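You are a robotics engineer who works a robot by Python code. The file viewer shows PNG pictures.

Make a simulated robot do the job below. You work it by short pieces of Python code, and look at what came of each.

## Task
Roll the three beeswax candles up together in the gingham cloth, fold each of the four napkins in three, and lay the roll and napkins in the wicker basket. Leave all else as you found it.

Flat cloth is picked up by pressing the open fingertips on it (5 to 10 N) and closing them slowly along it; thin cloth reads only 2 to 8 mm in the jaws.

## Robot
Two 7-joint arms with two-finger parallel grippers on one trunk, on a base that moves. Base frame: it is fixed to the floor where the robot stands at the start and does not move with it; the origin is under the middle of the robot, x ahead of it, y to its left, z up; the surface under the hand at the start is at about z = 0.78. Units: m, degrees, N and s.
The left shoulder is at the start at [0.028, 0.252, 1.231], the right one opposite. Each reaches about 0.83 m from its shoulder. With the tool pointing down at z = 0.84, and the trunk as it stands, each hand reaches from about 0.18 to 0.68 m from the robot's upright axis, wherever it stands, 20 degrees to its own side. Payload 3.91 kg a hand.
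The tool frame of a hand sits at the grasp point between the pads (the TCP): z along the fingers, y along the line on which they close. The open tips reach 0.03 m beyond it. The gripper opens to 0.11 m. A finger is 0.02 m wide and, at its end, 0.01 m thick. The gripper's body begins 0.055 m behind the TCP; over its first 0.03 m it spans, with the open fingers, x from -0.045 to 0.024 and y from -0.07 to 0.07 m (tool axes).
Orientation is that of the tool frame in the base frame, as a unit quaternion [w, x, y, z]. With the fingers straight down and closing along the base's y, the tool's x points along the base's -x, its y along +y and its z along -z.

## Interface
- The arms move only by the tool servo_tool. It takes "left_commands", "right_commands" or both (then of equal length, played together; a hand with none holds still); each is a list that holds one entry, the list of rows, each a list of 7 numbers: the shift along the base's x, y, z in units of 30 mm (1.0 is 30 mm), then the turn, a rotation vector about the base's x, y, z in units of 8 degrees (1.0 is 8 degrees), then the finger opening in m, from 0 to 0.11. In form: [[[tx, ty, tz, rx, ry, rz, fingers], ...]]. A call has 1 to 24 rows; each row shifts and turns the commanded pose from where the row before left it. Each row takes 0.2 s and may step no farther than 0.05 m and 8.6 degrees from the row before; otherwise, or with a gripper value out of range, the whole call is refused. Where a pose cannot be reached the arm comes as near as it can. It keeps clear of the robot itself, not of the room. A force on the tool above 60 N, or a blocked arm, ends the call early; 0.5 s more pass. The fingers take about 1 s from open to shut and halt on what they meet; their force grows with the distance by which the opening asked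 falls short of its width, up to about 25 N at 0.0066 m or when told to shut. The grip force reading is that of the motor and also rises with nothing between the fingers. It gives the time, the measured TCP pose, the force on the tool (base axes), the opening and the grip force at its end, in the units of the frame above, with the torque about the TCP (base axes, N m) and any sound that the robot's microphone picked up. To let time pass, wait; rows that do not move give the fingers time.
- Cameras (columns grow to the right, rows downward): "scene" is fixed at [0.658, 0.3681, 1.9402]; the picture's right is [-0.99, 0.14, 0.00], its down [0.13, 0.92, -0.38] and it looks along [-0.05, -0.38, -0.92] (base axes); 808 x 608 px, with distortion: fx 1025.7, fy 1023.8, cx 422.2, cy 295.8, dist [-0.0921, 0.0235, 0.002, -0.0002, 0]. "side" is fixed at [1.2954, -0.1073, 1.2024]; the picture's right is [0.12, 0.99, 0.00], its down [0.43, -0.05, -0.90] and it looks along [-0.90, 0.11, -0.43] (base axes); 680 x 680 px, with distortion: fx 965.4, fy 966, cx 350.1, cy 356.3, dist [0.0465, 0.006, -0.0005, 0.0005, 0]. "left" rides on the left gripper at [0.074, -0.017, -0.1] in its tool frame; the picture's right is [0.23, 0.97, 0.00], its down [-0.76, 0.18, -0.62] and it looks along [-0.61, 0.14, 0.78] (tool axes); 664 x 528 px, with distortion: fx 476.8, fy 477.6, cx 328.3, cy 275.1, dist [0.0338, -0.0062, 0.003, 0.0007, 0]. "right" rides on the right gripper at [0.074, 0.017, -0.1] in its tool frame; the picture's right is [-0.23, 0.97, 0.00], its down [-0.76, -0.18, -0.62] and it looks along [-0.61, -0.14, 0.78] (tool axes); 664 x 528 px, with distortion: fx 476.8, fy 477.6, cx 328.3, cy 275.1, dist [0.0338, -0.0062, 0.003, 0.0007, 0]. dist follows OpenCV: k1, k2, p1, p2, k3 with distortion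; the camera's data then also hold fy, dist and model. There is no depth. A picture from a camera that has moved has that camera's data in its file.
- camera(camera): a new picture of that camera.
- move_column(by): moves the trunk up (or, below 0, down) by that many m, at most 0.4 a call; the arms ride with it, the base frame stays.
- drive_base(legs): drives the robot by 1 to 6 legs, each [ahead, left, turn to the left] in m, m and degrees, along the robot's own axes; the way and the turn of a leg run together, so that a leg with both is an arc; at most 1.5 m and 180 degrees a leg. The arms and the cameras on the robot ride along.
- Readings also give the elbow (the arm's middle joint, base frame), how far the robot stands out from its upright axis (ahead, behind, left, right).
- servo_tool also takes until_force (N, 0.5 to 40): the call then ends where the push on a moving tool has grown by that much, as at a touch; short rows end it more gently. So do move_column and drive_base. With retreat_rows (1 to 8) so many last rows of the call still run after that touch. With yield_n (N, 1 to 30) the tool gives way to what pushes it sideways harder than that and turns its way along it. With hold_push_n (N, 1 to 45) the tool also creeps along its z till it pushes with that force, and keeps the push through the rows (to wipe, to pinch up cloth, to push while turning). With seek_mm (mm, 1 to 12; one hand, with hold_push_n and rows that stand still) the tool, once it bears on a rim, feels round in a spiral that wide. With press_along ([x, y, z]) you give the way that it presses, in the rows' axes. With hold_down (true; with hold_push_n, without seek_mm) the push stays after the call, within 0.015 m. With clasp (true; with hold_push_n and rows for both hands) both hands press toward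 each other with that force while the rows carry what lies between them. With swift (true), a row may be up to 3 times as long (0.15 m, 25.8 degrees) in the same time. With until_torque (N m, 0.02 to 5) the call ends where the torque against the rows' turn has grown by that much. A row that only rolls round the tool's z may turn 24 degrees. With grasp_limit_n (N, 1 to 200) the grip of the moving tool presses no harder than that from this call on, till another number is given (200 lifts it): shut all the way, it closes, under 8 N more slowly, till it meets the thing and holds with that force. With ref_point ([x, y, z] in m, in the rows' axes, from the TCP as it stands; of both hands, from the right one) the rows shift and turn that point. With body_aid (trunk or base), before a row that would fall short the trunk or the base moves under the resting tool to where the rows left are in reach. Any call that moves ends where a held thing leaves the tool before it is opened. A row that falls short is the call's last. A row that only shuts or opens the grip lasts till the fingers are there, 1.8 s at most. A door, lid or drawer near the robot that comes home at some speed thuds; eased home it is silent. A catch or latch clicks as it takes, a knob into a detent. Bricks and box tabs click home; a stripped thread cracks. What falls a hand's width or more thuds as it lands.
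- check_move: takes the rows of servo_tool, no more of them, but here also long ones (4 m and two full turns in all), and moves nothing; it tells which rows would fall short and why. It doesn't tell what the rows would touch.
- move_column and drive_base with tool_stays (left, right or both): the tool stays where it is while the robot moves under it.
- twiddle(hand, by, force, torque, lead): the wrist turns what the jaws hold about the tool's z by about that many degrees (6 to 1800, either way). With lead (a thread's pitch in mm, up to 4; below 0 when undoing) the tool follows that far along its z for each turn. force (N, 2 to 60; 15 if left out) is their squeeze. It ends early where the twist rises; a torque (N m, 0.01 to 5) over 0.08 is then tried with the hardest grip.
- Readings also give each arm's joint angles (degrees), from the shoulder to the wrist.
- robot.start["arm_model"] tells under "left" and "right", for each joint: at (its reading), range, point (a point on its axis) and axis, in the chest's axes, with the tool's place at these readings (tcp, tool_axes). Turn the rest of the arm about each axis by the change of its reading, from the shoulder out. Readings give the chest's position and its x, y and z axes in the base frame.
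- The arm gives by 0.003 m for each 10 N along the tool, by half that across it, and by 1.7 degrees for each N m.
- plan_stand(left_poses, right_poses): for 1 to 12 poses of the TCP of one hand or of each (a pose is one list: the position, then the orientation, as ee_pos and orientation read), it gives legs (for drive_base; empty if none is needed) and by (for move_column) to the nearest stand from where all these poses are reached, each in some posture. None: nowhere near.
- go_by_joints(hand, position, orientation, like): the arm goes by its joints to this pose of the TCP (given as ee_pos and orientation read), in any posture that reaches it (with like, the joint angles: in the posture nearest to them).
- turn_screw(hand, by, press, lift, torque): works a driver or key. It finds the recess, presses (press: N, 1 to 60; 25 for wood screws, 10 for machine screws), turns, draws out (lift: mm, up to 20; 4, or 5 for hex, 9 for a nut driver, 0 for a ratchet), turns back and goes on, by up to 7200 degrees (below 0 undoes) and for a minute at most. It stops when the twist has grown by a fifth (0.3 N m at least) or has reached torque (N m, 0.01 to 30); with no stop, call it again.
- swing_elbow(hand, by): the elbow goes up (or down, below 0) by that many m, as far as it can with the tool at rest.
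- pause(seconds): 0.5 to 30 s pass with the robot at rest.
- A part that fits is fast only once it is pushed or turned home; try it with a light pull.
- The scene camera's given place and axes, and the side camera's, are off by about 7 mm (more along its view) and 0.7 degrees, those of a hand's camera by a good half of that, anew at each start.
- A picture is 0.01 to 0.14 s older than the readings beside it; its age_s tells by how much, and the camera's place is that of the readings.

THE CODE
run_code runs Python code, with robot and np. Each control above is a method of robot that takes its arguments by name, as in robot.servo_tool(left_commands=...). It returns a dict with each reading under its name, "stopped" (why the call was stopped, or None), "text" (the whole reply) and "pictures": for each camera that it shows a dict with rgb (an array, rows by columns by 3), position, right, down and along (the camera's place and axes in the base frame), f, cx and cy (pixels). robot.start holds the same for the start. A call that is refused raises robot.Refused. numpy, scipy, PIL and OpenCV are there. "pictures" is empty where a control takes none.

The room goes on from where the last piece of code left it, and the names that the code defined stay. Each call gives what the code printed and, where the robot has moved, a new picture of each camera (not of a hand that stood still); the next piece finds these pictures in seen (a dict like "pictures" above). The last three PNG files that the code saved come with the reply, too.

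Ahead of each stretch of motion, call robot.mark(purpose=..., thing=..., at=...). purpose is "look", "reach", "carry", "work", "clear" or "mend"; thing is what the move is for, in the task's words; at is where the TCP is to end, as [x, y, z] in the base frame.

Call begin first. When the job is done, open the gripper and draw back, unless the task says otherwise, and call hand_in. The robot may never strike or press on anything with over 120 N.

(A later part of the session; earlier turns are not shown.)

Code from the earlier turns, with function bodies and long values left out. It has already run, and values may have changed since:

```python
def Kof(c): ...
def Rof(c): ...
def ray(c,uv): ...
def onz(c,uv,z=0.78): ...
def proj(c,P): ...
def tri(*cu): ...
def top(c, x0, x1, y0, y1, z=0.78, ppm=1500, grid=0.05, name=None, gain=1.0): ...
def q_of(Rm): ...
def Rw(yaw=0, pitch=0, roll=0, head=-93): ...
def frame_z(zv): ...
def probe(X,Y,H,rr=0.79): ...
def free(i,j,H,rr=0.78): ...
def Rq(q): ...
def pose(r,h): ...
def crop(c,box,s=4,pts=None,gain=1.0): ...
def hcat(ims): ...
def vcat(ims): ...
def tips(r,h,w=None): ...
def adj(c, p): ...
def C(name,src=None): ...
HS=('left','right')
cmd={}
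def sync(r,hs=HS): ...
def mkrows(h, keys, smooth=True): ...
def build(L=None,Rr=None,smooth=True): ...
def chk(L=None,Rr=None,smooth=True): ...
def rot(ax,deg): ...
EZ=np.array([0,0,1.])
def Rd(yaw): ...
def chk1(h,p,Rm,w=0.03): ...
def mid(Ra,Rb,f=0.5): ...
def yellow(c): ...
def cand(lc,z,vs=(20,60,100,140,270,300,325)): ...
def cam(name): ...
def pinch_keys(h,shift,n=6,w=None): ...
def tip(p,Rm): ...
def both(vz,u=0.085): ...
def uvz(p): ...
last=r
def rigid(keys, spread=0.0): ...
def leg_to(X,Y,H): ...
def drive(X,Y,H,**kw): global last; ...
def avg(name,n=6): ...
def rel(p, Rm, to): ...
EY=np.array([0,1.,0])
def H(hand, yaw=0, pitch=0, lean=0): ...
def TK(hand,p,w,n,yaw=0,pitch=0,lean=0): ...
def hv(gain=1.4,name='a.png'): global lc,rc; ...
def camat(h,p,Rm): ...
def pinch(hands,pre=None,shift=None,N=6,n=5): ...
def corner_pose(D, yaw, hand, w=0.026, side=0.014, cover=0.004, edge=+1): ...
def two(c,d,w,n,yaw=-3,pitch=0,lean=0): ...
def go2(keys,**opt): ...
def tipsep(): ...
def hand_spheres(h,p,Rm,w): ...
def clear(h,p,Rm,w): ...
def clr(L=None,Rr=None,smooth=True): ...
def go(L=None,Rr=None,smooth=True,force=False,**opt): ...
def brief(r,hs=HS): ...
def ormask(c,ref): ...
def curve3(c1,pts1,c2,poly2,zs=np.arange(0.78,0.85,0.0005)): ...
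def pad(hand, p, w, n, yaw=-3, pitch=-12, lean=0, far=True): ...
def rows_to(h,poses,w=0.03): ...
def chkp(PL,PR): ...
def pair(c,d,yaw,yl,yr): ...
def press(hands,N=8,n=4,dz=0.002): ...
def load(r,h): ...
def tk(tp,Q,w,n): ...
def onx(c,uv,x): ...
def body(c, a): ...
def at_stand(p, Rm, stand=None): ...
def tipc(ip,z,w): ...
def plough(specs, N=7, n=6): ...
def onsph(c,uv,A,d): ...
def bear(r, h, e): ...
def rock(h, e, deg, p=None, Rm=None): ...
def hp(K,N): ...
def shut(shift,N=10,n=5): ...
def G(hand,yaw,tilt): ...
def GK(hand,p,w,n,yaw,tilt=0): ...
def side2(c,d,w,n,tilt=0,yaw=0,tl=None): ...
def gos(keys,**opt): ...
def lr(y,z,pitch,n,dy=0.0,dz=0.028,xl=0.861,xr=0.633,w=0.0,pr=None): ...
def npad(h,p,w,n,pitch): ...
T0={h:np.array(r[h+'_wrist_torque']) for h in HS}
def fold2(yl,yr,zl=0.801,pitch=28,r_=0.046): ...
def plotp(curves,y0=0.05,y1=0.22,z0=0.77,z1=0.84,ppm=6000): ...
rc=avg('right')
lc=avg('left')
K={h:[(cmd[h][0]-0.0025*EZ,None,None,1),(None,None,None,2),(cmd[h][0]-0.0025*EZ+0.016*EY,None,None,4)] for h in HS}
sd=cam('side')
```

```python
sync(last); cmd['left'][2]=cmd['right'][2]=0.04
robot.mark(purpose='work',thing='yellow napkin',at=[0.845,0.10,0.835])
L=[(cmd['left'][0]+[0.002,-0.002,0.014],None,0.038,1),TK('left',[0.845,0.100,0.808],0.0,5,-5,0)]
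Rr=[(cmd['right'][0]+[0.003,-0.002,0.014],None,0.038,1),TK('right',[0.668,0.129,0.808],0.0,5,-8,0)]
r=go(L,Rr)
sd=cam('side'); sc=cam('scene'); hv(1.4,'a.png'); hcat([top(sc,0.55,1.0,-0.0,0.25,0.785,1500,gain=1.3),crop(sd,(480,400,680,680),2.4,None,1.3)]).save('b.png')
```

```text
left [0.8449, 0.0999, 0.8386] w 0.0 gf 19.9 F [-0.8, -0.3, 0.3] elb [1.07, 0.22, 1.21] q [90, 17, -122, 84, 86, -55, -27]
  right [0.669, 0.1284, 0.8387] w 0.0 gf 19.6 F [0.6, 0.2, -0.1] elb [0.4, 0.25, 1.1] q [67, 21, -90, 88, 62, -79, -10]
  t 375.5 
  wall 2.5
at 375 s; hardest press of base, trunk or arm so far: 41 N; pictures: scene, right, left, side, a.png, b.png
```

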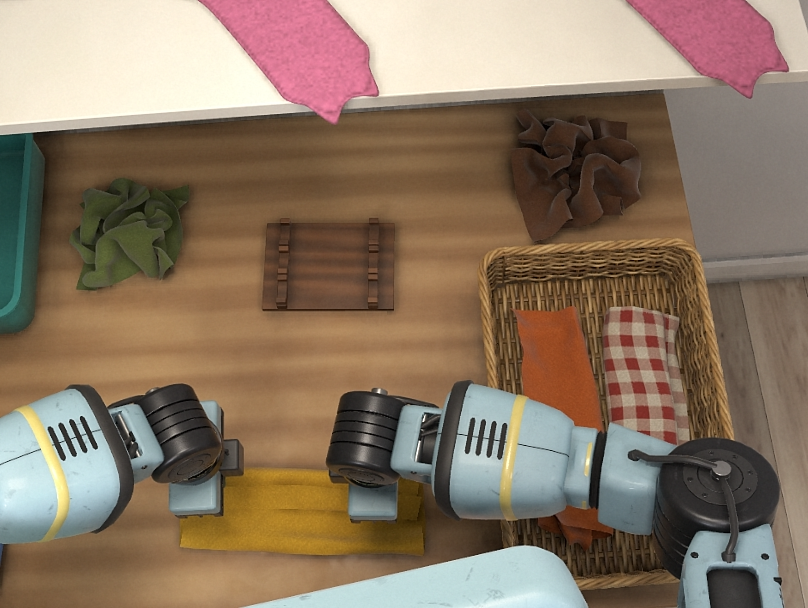

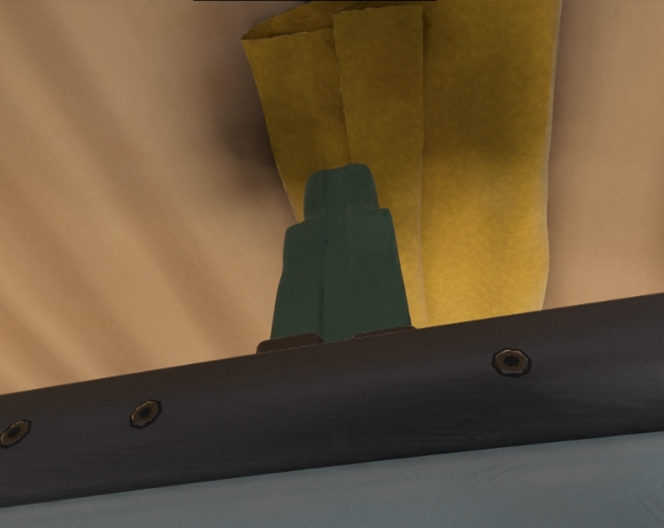

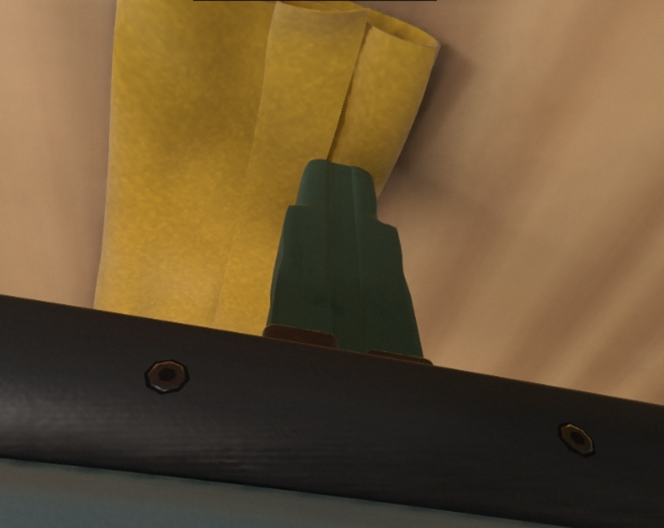

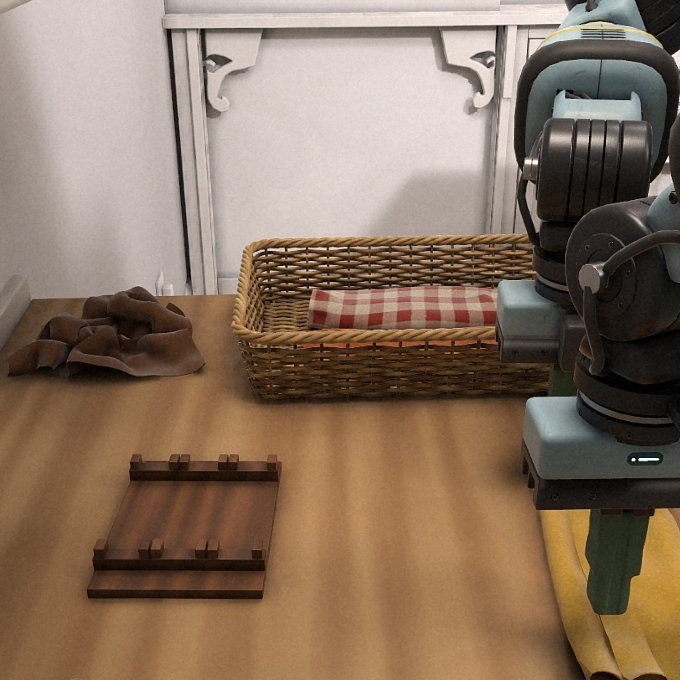

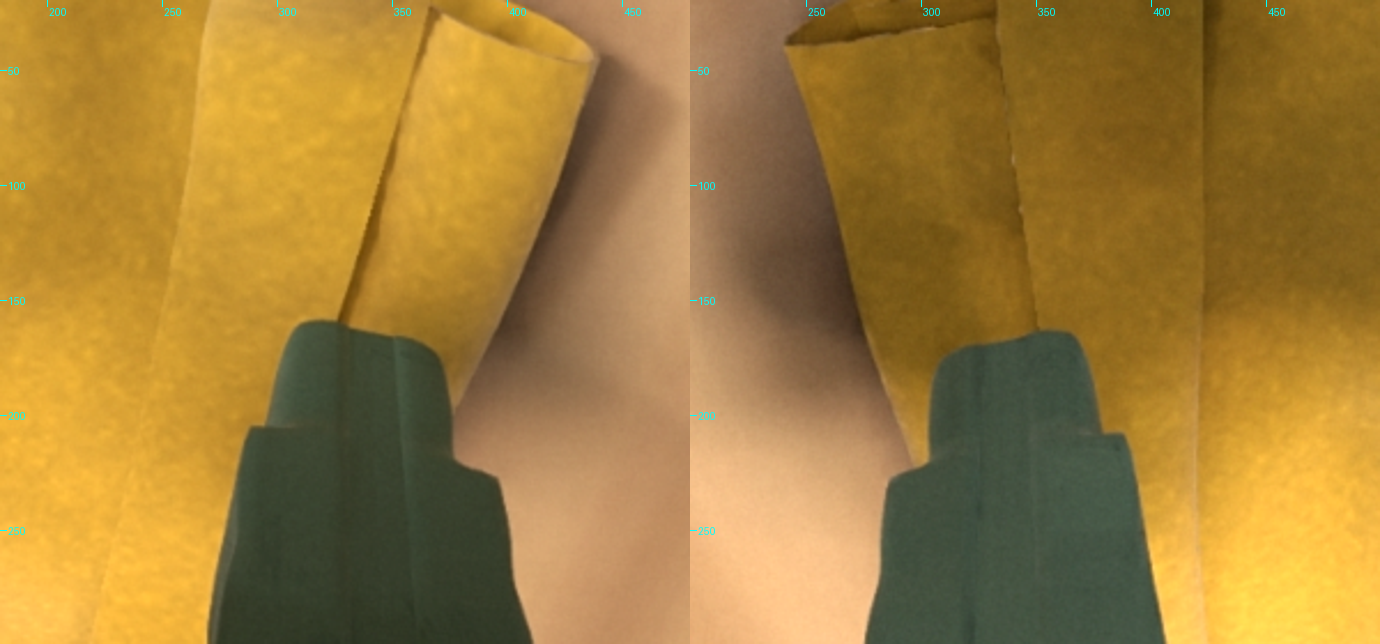

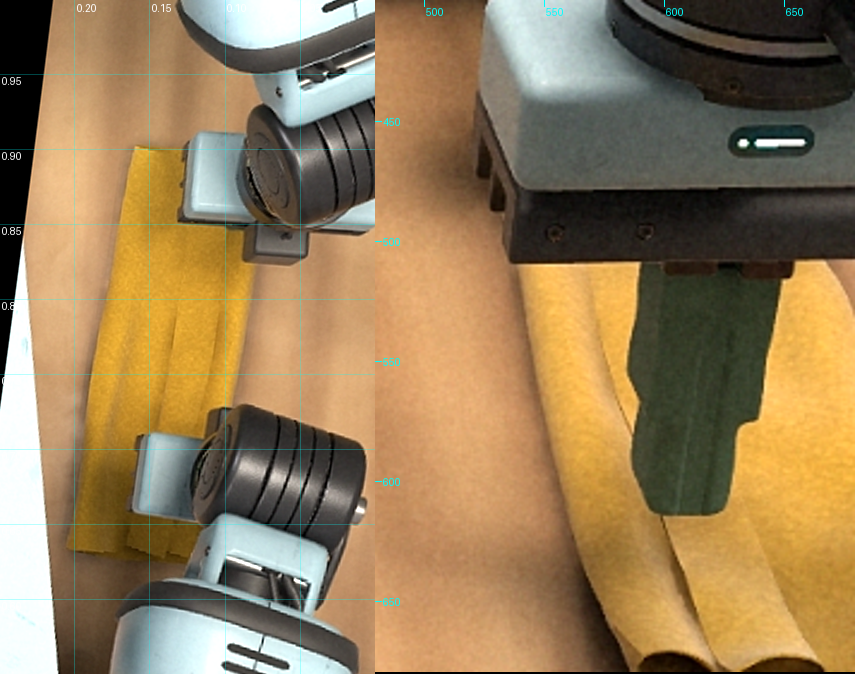

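```python
print(onz(lc,[(327,158),(340,115),(360,45),(395,160),(376,198),(250,150)],0.790).round(4)); print(onz(rc,[(350,162),(343,110),(275,163),(295,215),(421,170)],0.790).round(4))
print(last['left_wrist_torque'],last['right_wrist_torque'])
for h in HS: T0[h]=np.array(last[h+'_wrist_torque'])
```

```text
[[0.8474 0.1021 0.79  ]
 [0.862  0.1002 0.79  ]
 [0.8823 0.0979 0.79  ]
 [0.85   0.0799 0.79  ]
 [0.8352 0.0831 0.79  ]
 [0.8464 0.1271 0.79  ]]
[[0.6674 0.1319 0.79  ]
 [0.6499 0.1358 0.79  ]
 [0.6584 0.1079 0.79  ]
 [0.6798 0.1059 0.79  ]
 [0.6791 0.1537 0.79  ]]
[0.07, -0.1, 0.01] [-0.05, 0.1, 0.0]
at 375 s; hardest press of base, trunk or arm so far: 41 N; pictures: none, as the robot has not moved
```

```python
PP={'left':([0.845,0.0935],-7),'right':([0.668,0.122],-9)}
r=go(*[[pad(h,[*PP[h][0],0.7855],0.0,3,PP[h][1],-1.5)] for h in HS])
def spread(ws,N=6,pre=0):
    K={}
    for h in HS:
        p,Rm,w=cmd[h]; e=Rm[:,1]*np.sign(Rm[1,1]); z=(p+0.03*Rm[:,2]-e*w/2)[2]-(0.002 if pre else 0)
        K[h]=([pad(h,[*PP[h][0],z],w,1,PP[h][1],-1.5),(None,None,None,pre)] if pre else [])+[pad(h,[*PP[h][0],z],w_,n,PP[h][1],pt) for w_,pt,n in ws]
    return hp(K,N)
r=spread([(0.013,-1.5,2),(0.028,-0.9,3)],6,3)
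for h in HS: print(h,bear(r,h,EY))
sd=cam('side'); hv(1.4,'a.png'); crop(sd,(480,400,680,680),3.5,None,1.3).save('b.png')
```

```text
left [0.8449, 0.0931, 0.8156] w 0.0 gf 19.7 F [-0.8, -0.5, 0.2] elb [1.06, 0.22, 1.19] q [86, 15, -122, 77, 88, -55, -34]
  right [0.6686, 0.1214, 0.8159] w 0.0 gf 20.0 F [0.5, 0.3, 0.1] elb [0.4, 0.25, 1.09] q [66, 19, -90, 83, 63, -77, -13]
  t 376.5 
  wall 2.0
  left [0.8459, 0.1063, 0.8117] w 0.0278 gf 0.1 F [-1.2, -1.5, 4.3] elb [1.06, 0.23, 1.19] q [86, 16, -122, 80, 85, -54, -30]
  right [0.6709, 0.1353, 0.8109] w 0.0259 gf 0.2 F [0.5, -1.2, 4.6] elb [0.4, 0.26, 1.09] q [64, 20, -91, 85, 61, -76, -10]
  t 378.9 
  wall 9.3
left -0.0058139534883720955
right -0.0052173913043478265
at 379 s; hardest press of base, trunk or arm so far: 41 N; pictures: scene, right, left, side, a.png, b.png
```

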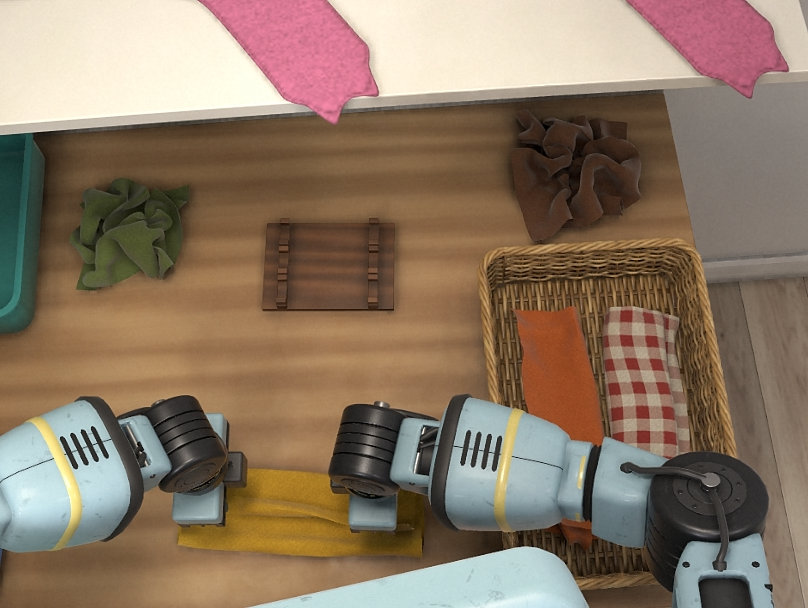

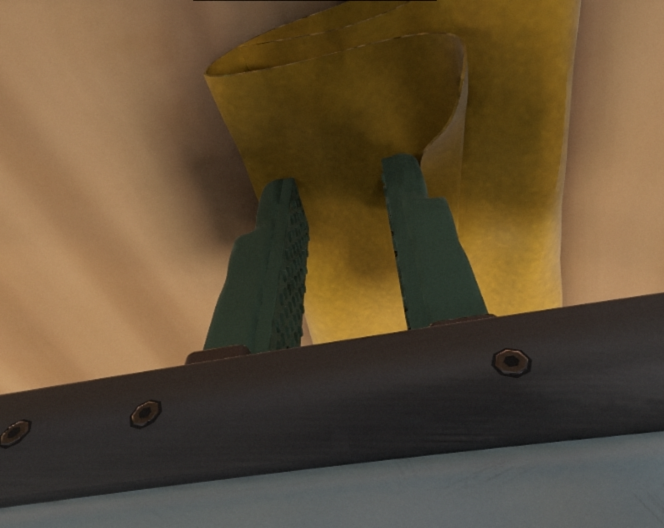

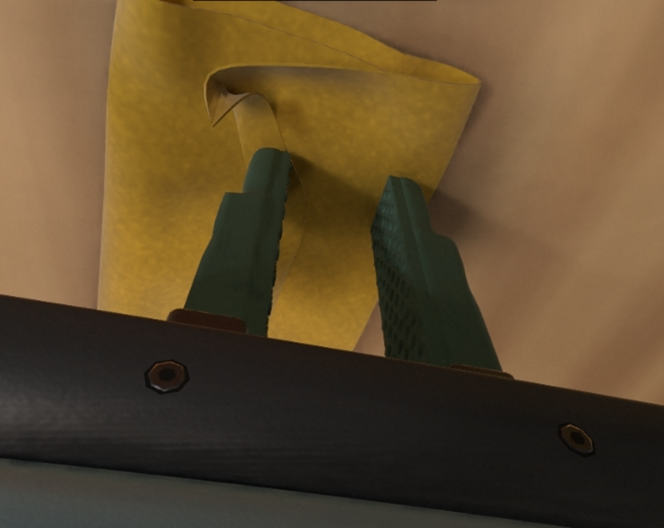

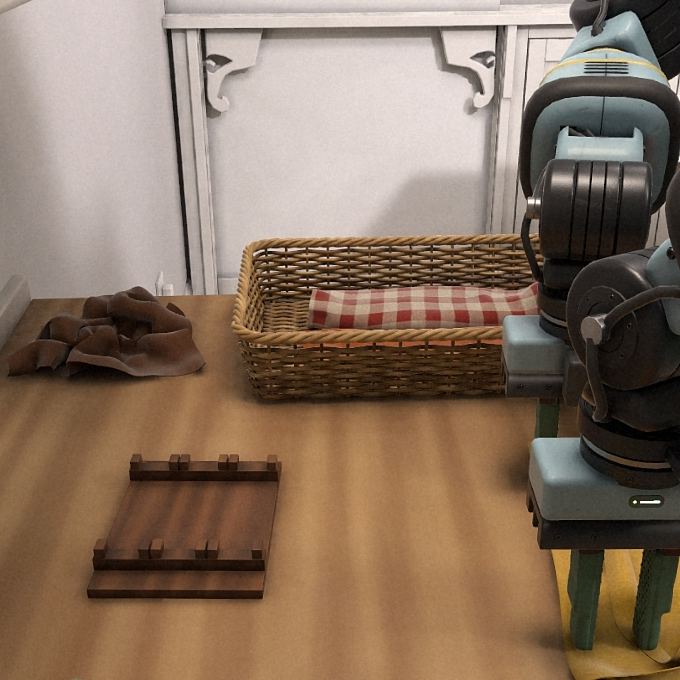

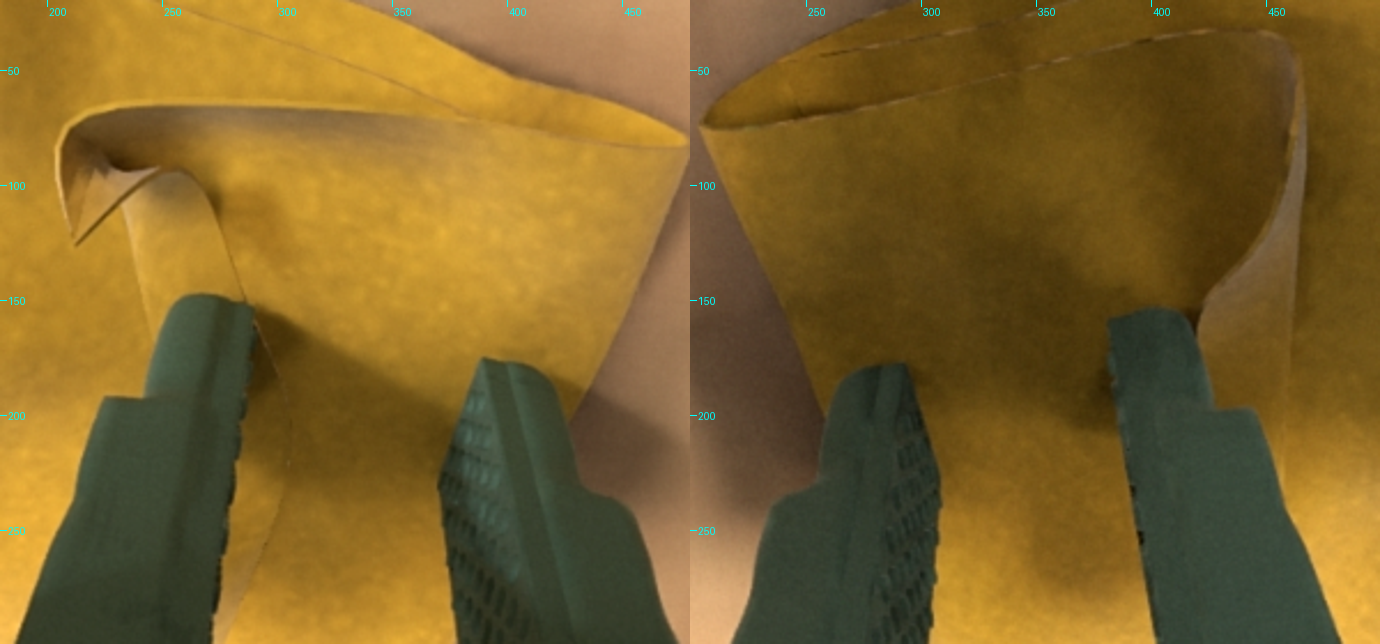

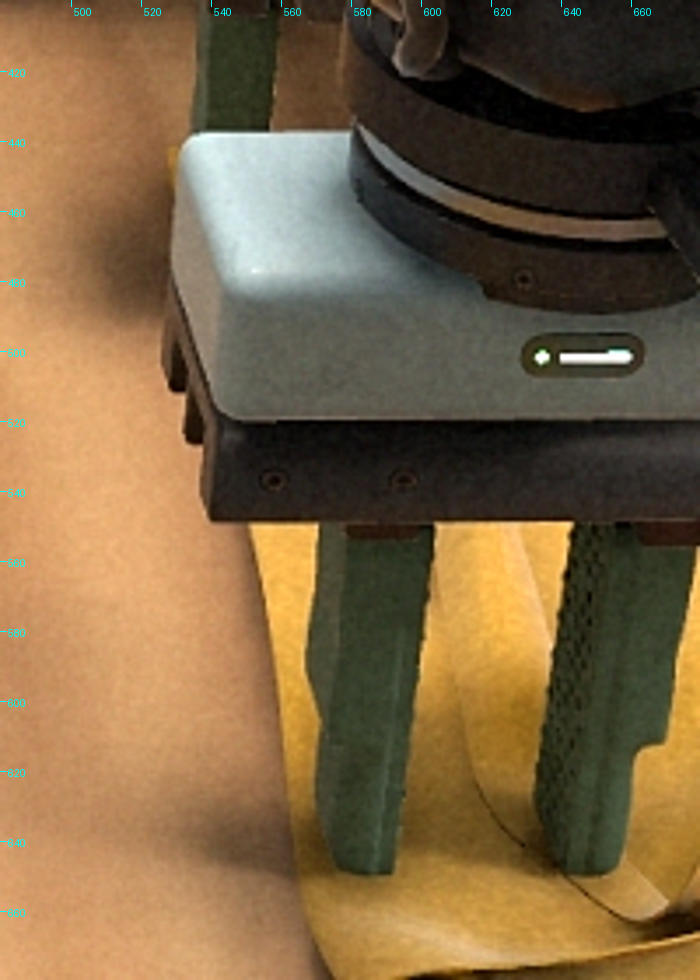

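```python
r=spread([(0.046,-0.5,3),(0.066,-0.5,3)],6,0)
for h in HS: print(h,bear(r,h,EY))
sd=cam('side'); hv(1.4,'a.png'); sc=cam('scene'); hcat([top(sc,0.55,1.0,-0.0,0.25,0.785,1500,gain=1.3),crop(sd,(480,400,680,680),2.4,None,1.3)]).save('b.png')
```

```text
left [0.8491, 0.1257, 0.8114] w 0.0661 gf 0.8 F [-1.4, -1.5, 4.1] elb [1.07, 0.23, 1.19] q [87, 18, -124, 86, 82, -53, -25]
  right [0.6732, 0.1542, 0.8105] w 0.0652 gf 0.0 F [0.7, -1.3, 4.1] elb [0.4, 0.26, 1.08] q [64, 21, -92, 90, 59, -77, -7]
  t 380.6 
  wall 5.3
left -0.030487804878048783
right 0.02902439024390244
at 381 s; hardest press of base, trunk or arm so far: 41 N; pictures: scene, right, left, side, a.png, b.png
```

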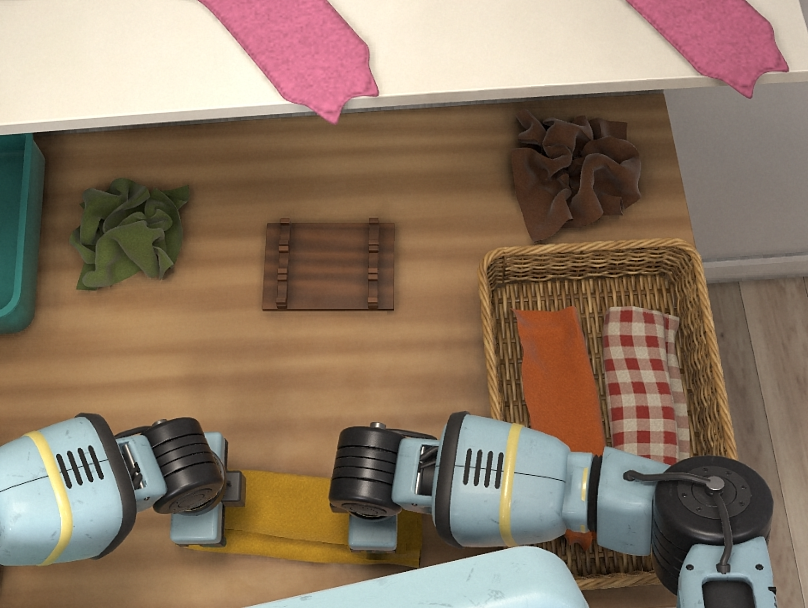

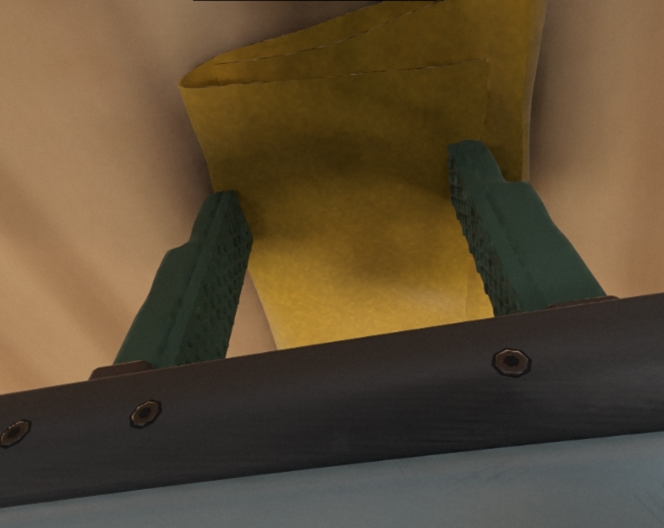

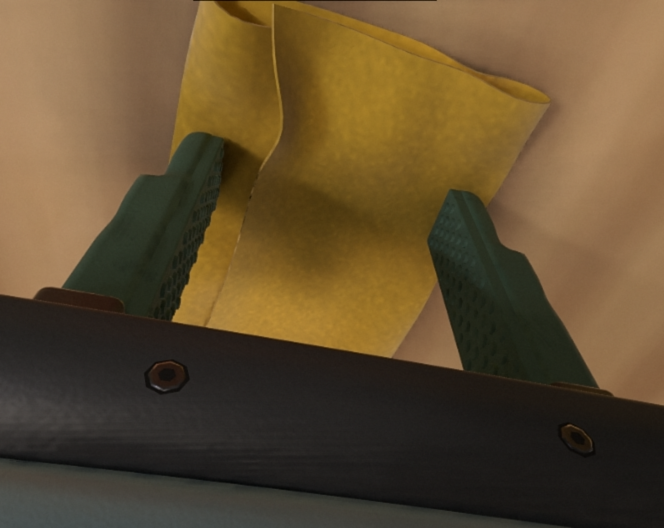

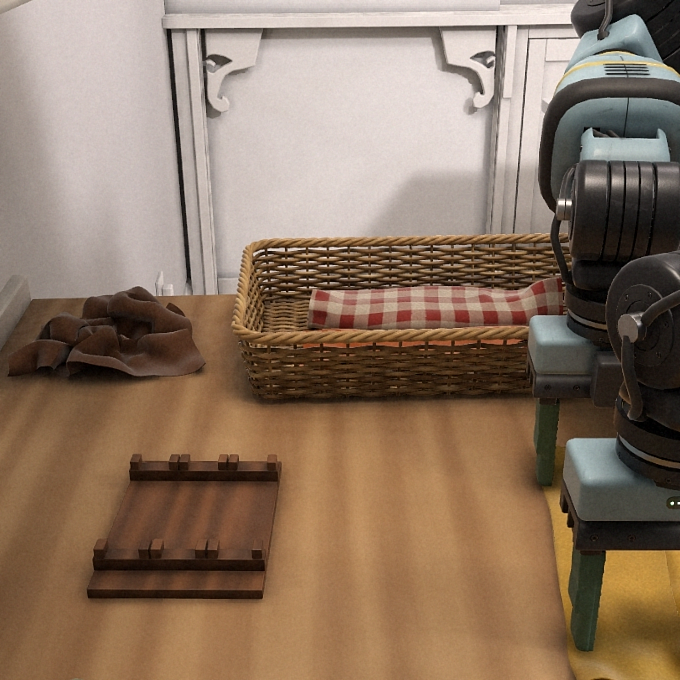

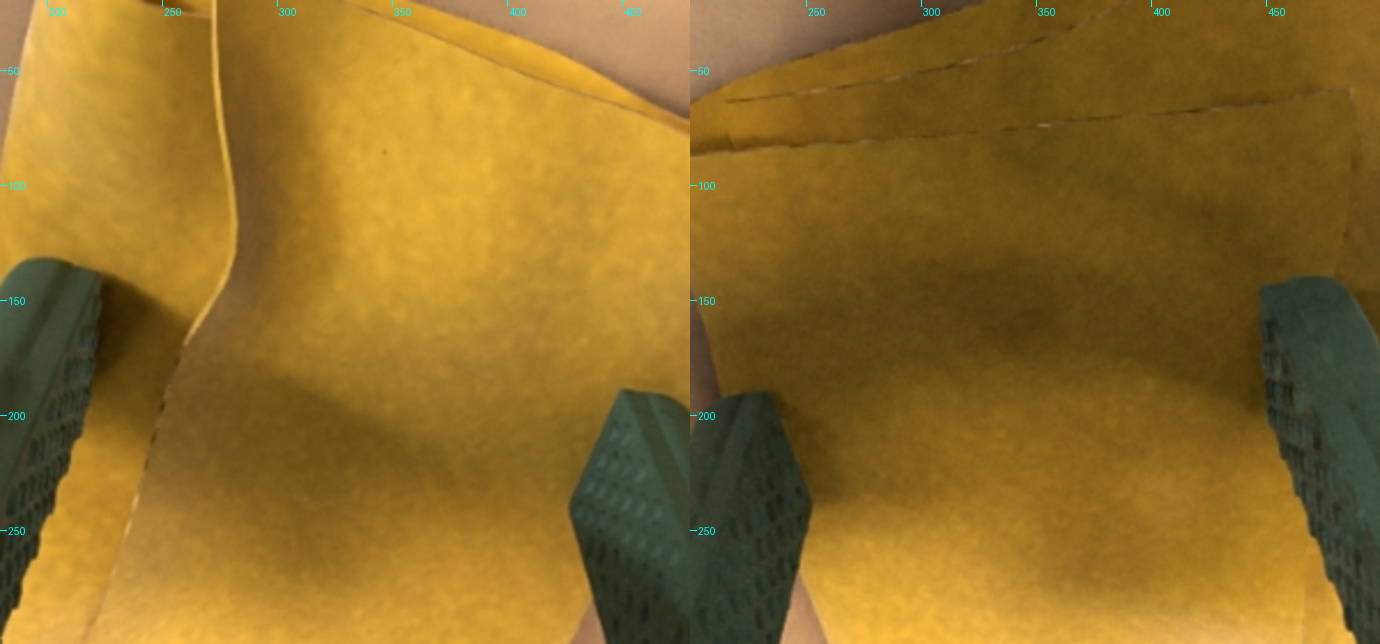

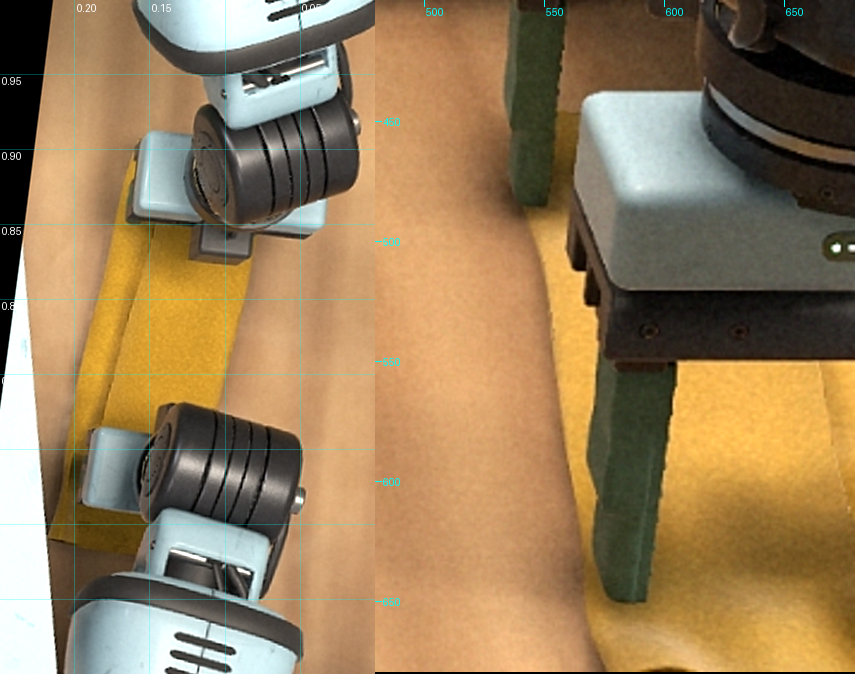

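```python
print(onz(lc,[(281,130),(262,170),(247,215),(215,305),(190,50),(178,115),(175,150),(548,102),(500,180)],0.786).round(4)); print(onz(rc,[(486,60),(483,135),(467,280),(541,20),(533,80),(529,170),(180,85)],0.786).round(4))
for uv in [(182,545),(226,552),(260,557),(300,561),(345,564),(380,565),(419,568),(226,530),(270,535),(310,540),(346,545)]: print(uv,onz(sc,uv,0.786).round(4))
crop(sc,(160,450,440,590),5,None,1.3).save('a.png')
```

```text
[[0.869  0.1421 0.786 ]
 [0.8569 0.1468 0.786 ]
 [0.8416 0.1509 0.786 ]
 [0.8039 0.1617 0.786 ]
 [0.886  0.1645 0.786 ]
 [0.8698 0.1688 0.786 ]
 [0.86   0.1704 0.786 ]
 [0.8838 0.0755 0.786 ]
 [0.8615 0.0801 0.786 ]]
[[0.6477 0.2021 0.786 ]
 [0.667  0.198  0.786 ]
 [0.7167 0.1834 0.786 ]
 [0.6437 0.2157 0.786 ]
 [0.6571 0.2124 0.786 ]
 [0.6825 0.2083 0.786 ]
 [0.6244 0.1277 0.786 ]]
(182, 545) [0.8994 0.1589 0.786 ]
(226, 552) [0.8509 0.1731 0.786 ]
(260, 557) [0.8138 0.1835 0.786 ]
(300, 561) [0.7701 0.1938 0.786 ]
(345, 564) [0.7211 0.2037 0.786 ]
(380, 565) [0.683 0.21  0.786]
(419, 568) [0.6408 0.2192 0.786 ]
(226, 530) [0.8492 0.1487 0.786 ]
(270, 535) [0.8006 0.1608 0.786 ]
(310, 540) [0.7568 0.1723 0.786 ]
(346, 545) [0.7177 0.1831 0.786 ]
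at 381 s; hardest press of base, trunk or arm so far: 41 N; pictures: a.png
```

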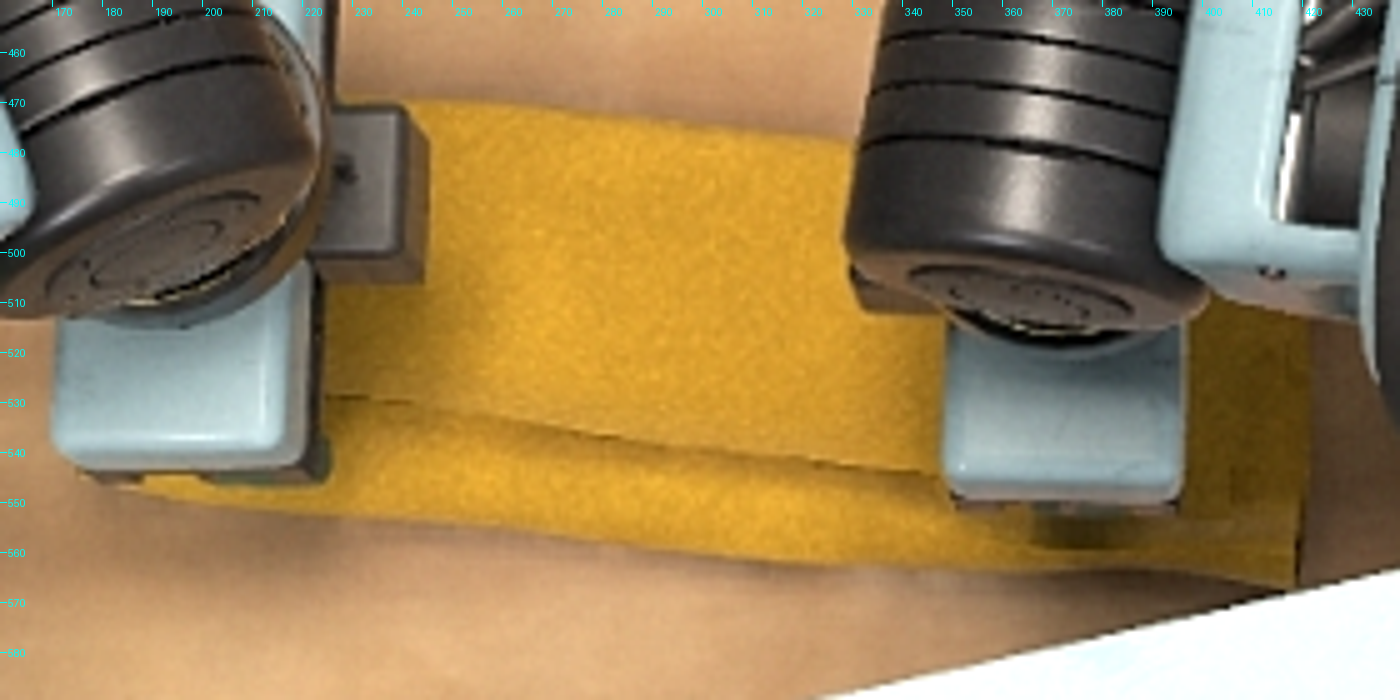

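```python
sync(last); cmd['left'][2]=cmd['right'][2]=0.066
nv=rot(EZ,-12)@EY
GF={'left':(np.array([0.851,0.1735,0]),0.044,2.2),'right':(np.array([0.684,0.208,0]),0.040,2.0)}
robot.mark(purpose='reach',thing='yellow napkin',at=[0.847,0.156,0.812])
K={}
for h in HS:
    f,w,pt=GF[h]; c=f+nv*(0.0045-w/2)
    K[h]=[(cmd[h][0]+0.018*EZ,None,0.066,2),TK(h,c+0.808*EZ,w,3,-12,pt),TK(h,c+0.7855*EZ,w,2,-12,pt)]
r=go(K['left'],K['right'])
for h in HS: T0[h]=np.array(last[h+'_wrist_torque'])
r=press(HS,8)
for h in HS: print(h,bear(r,h,nv))
hv(1.4,'a.png')
```

```text
off left [ 0.6  0.4 -2.3] 0.5
  off right [-0.2  0.6 -2.1] 0.4
  left [0.8482, 0.1579, 0.8132] w 0.0435 gf 0.0 F [-0.7, -0.4, 0.0] elb [1.08, 0.23, 1.2] q [88, 20, -126, 95, 74, -52, -20]
  right [0.6808, 0.1945, 0.8134] w 0.0404 gf 0.0 F [0.5, 0.0, 0.0] elb [0.39, 0.27, 1.08] q [61, 22, -92, 98, 53, -80, 4]
  t 382.6 
  wall 3.9
  left [0.848, 0.158, 0.8105] w 0.0433 gf 0.0 F [0.8, -2.6, 8.6] elb [1.08, 0.23, 1.19] q [87, 20, -126, 94, 74, -52, -20]
  right [0.6809, 0.1944, 0.8098] w 0.0404 gf 0.0 F [-1.4, 1.0, 10.3] elb [0.39, 0.27, 1.07] q [61, 22, -93, 98, 52, -80, 4]
  t 383.6 
  wall 2.8
left F [ 0.8 -2.6  8.6] T [ 0.02 -0.14  0.  ] load at dx,dy 0.0135 0.0114
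right F [-1.4  1.  10.3] T [-0.21  0.17 -0.04] load at dx,dy -0.0124 -0.0233
left 0.0024340981239875177
right -0.023012895751087895
at 384 s; hardest press of base, trunk or arm so far: 41 N; pictures: scene, right, left, side, a.png
```

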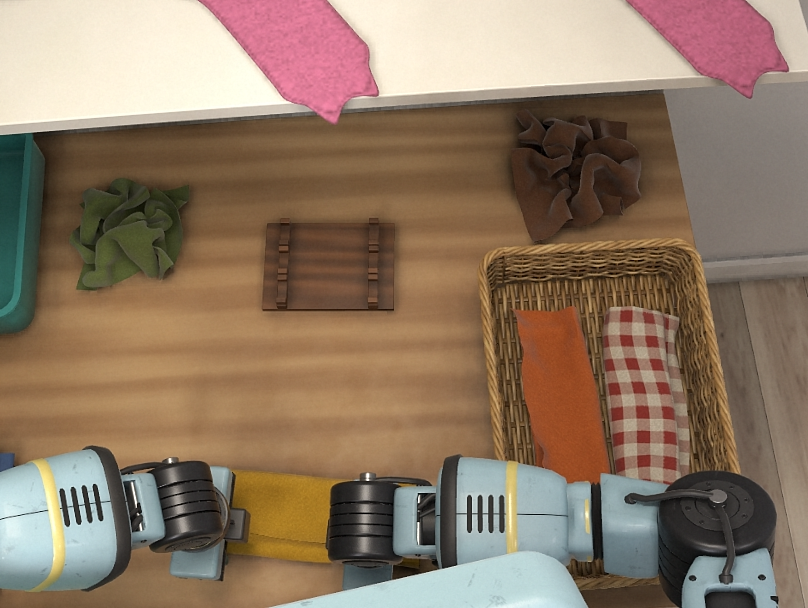

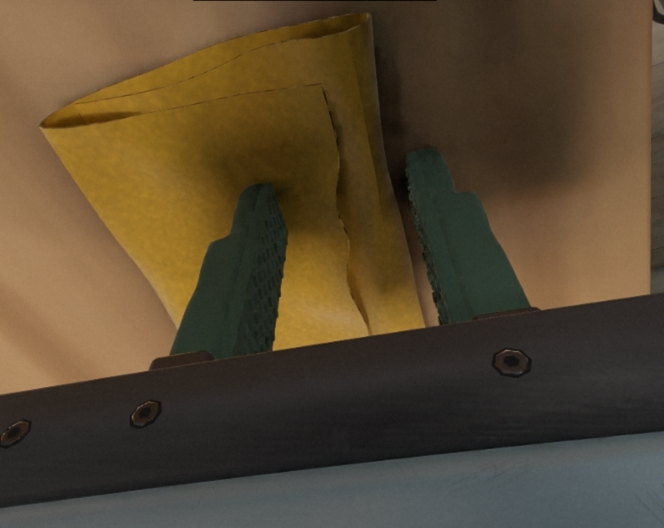

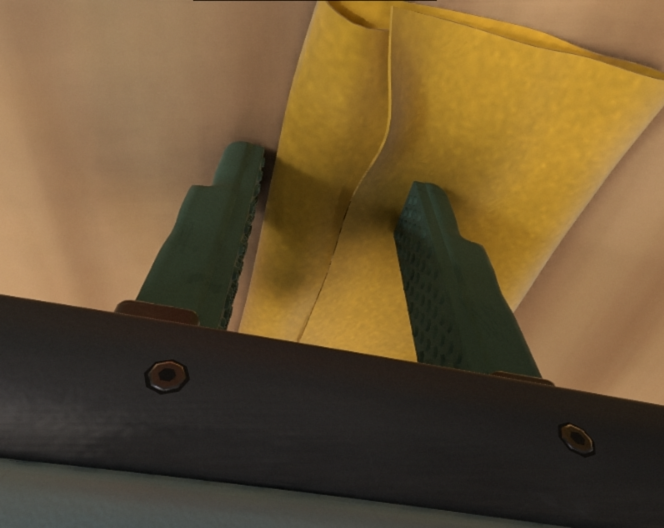

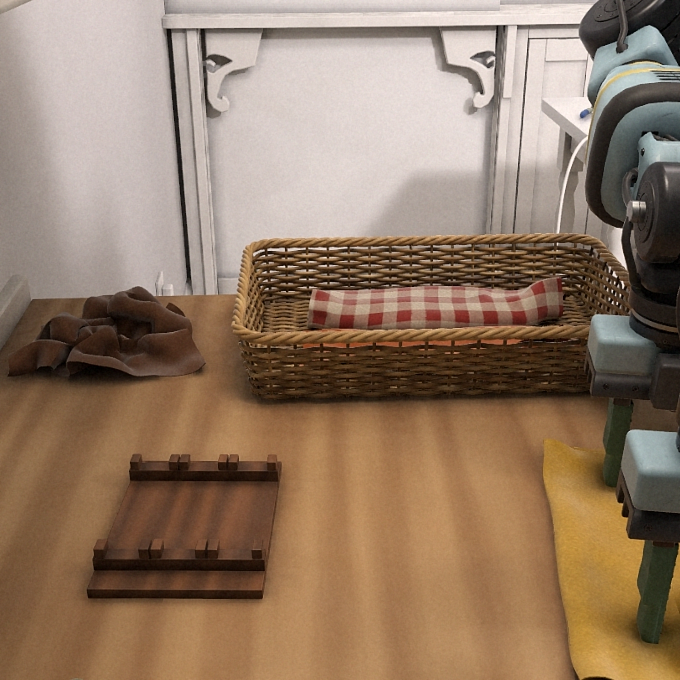

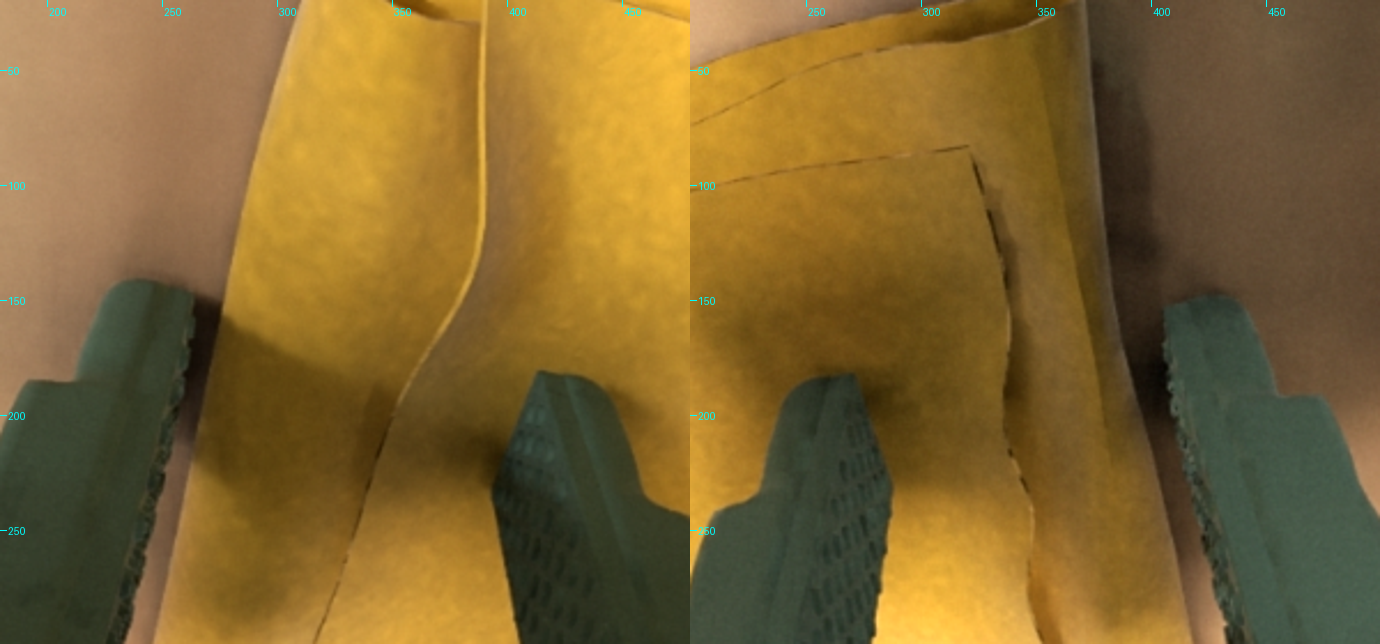

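```python
K={}
for h in HS:
    f,w,pt=GF[h]; p,Rm,_=cmd[h]
    if h=='right': p,Rm=rock(h,nv,0.7)
    s=-nv*(w/2-0.002)
    K[h]=[(p+s*(w-0.008)/(w-0.004),Rm,0.008,7),(p+s,None,0.0,1),(None,None,0.0,2)]
r=hp(K,9)
hv(1.4,'a.png')
```

```text
left [0.8431, 0.1399, 0.8108] w 0.0027 gf 10.0 F [-1.0, 1.3, 6.8] elb [1.07, 0.23, 1.19] q [87, 18, -125, 90, 77, -52, -24]
  right [0.6782, 0.178, 0.8118] w 0.0058 gf 17.2 F [1.6, 2.6, 9.9] elb [0.39, 0.27, 1.08] q [62, 22, -92, 95, 53, -79, 2]
  t 385.8 
  wall 9.1
at 386 s; hardest press of base, trunk or arm so far: 41 N; pictures: scene, right, left, side, a.png
```

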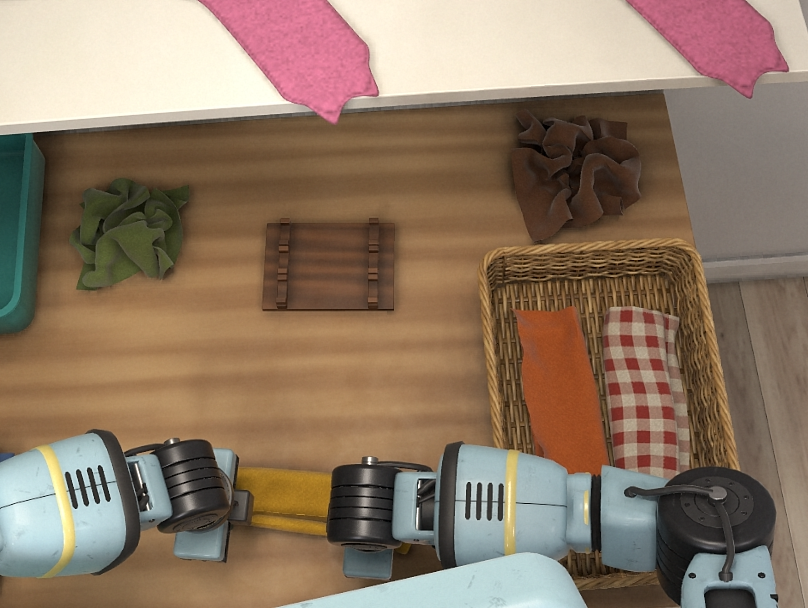

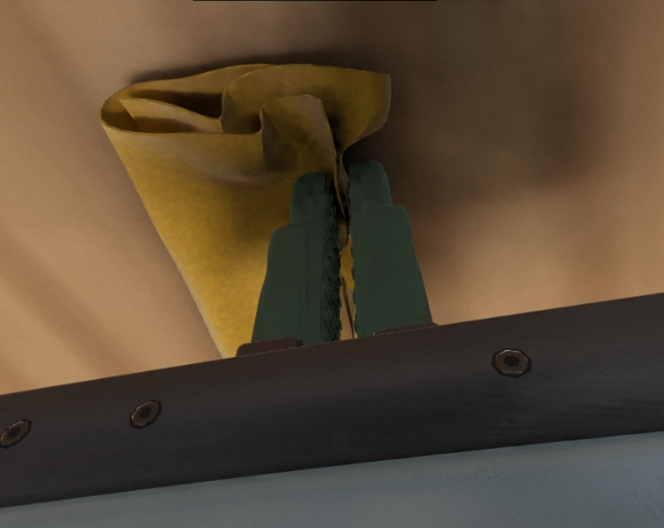

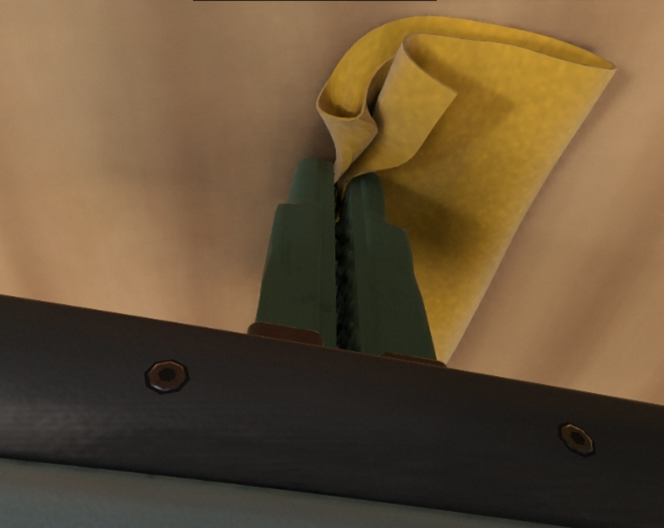

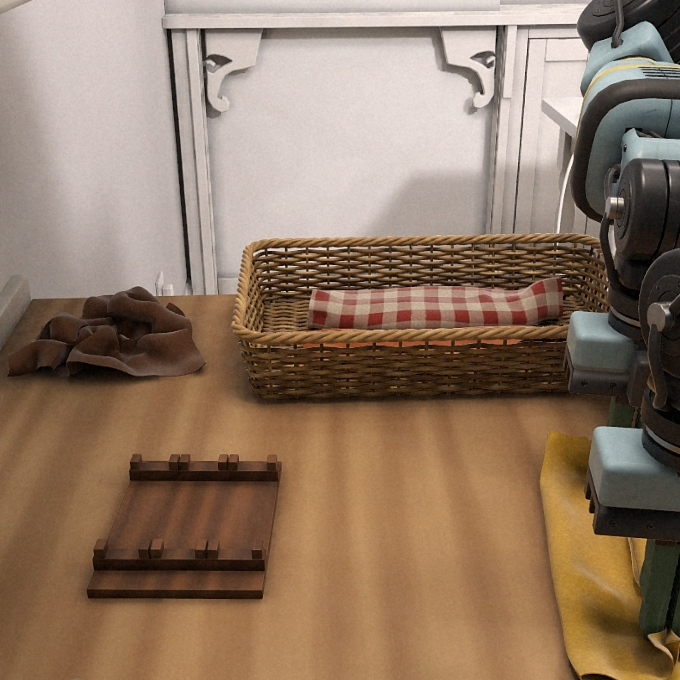

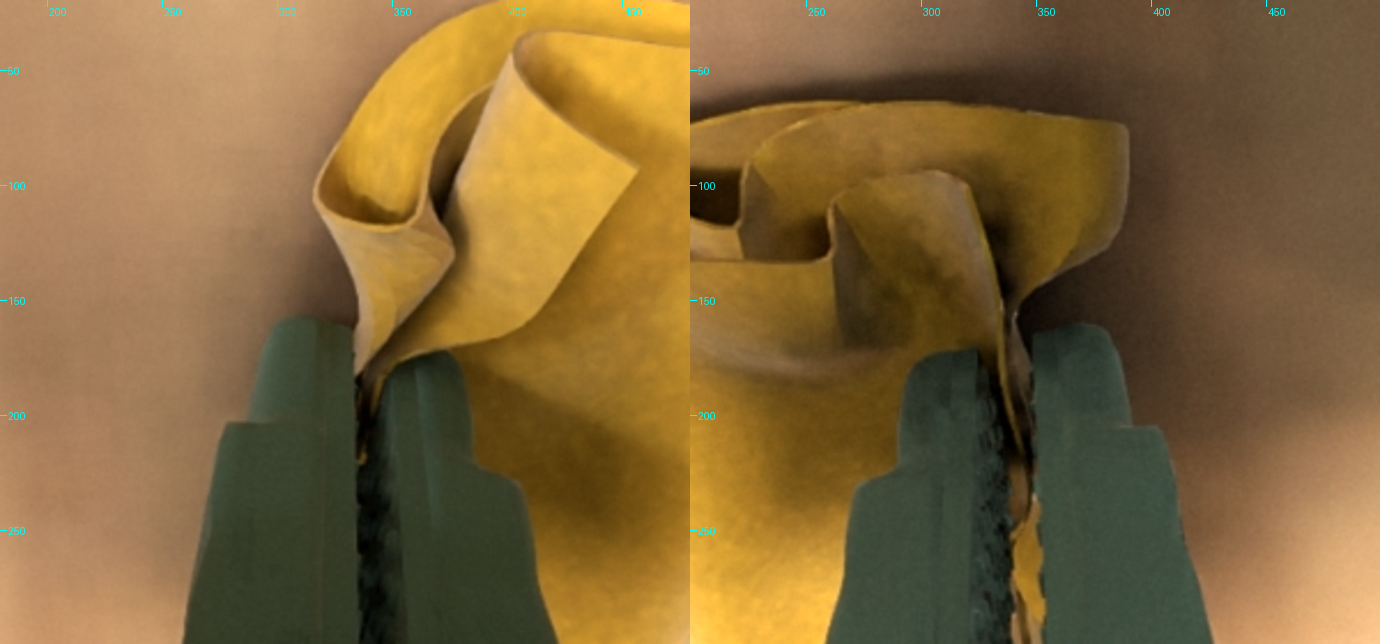

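```python
robot.mark(purpose='carry',thing='yellow napkin',at=[0.468,0.15,0.838])
c0=(cmd['left'][0]+cmd['right'][0])/2
L,Rr=rigid([([c0[0],c0[1]-0.008,0.84],0,2),([c0[0]+0.003,c0[1]-0.03,0.925],-3,4)])
r=go(L,Rr,smooth=False)
sd=cam('side'); hv(1.4,'a.png'); crop(sd,(430,300,680,680),2.6,None,1.3).save('b.png')
print(tipsep())
```

```text
off right [-1.9 -1.4 -0.8] 0.2
  left [0.846, 0.1054, 0.9241] w 0.0026 gf 9.8 F [-1.3, -0.2, 0.0] elb [1.09, 0.23, 1.26] q [98, 22, -119, 95, 88, -62, -33]
  right [0.6804, 0.1509, 0.9242] w 0.0025 gf 9.2 F [1.1, -0.1, -0.3] elb [0.39, 0.24, 1.12] q [70, 23, -84, 103, 63, -91, 5]
  t 388.1 
  wall 8.9
([array([0.84594939, 0.10455923, 0.89411183]), array([0.67998256, 0.14956299, 0.89423272])], np.float64(0.17196028997279753))
at 388 s; hardest press of base, trunk or arm so far: 41 N; pictures: scene, right, left, side, a.png, b.png
```

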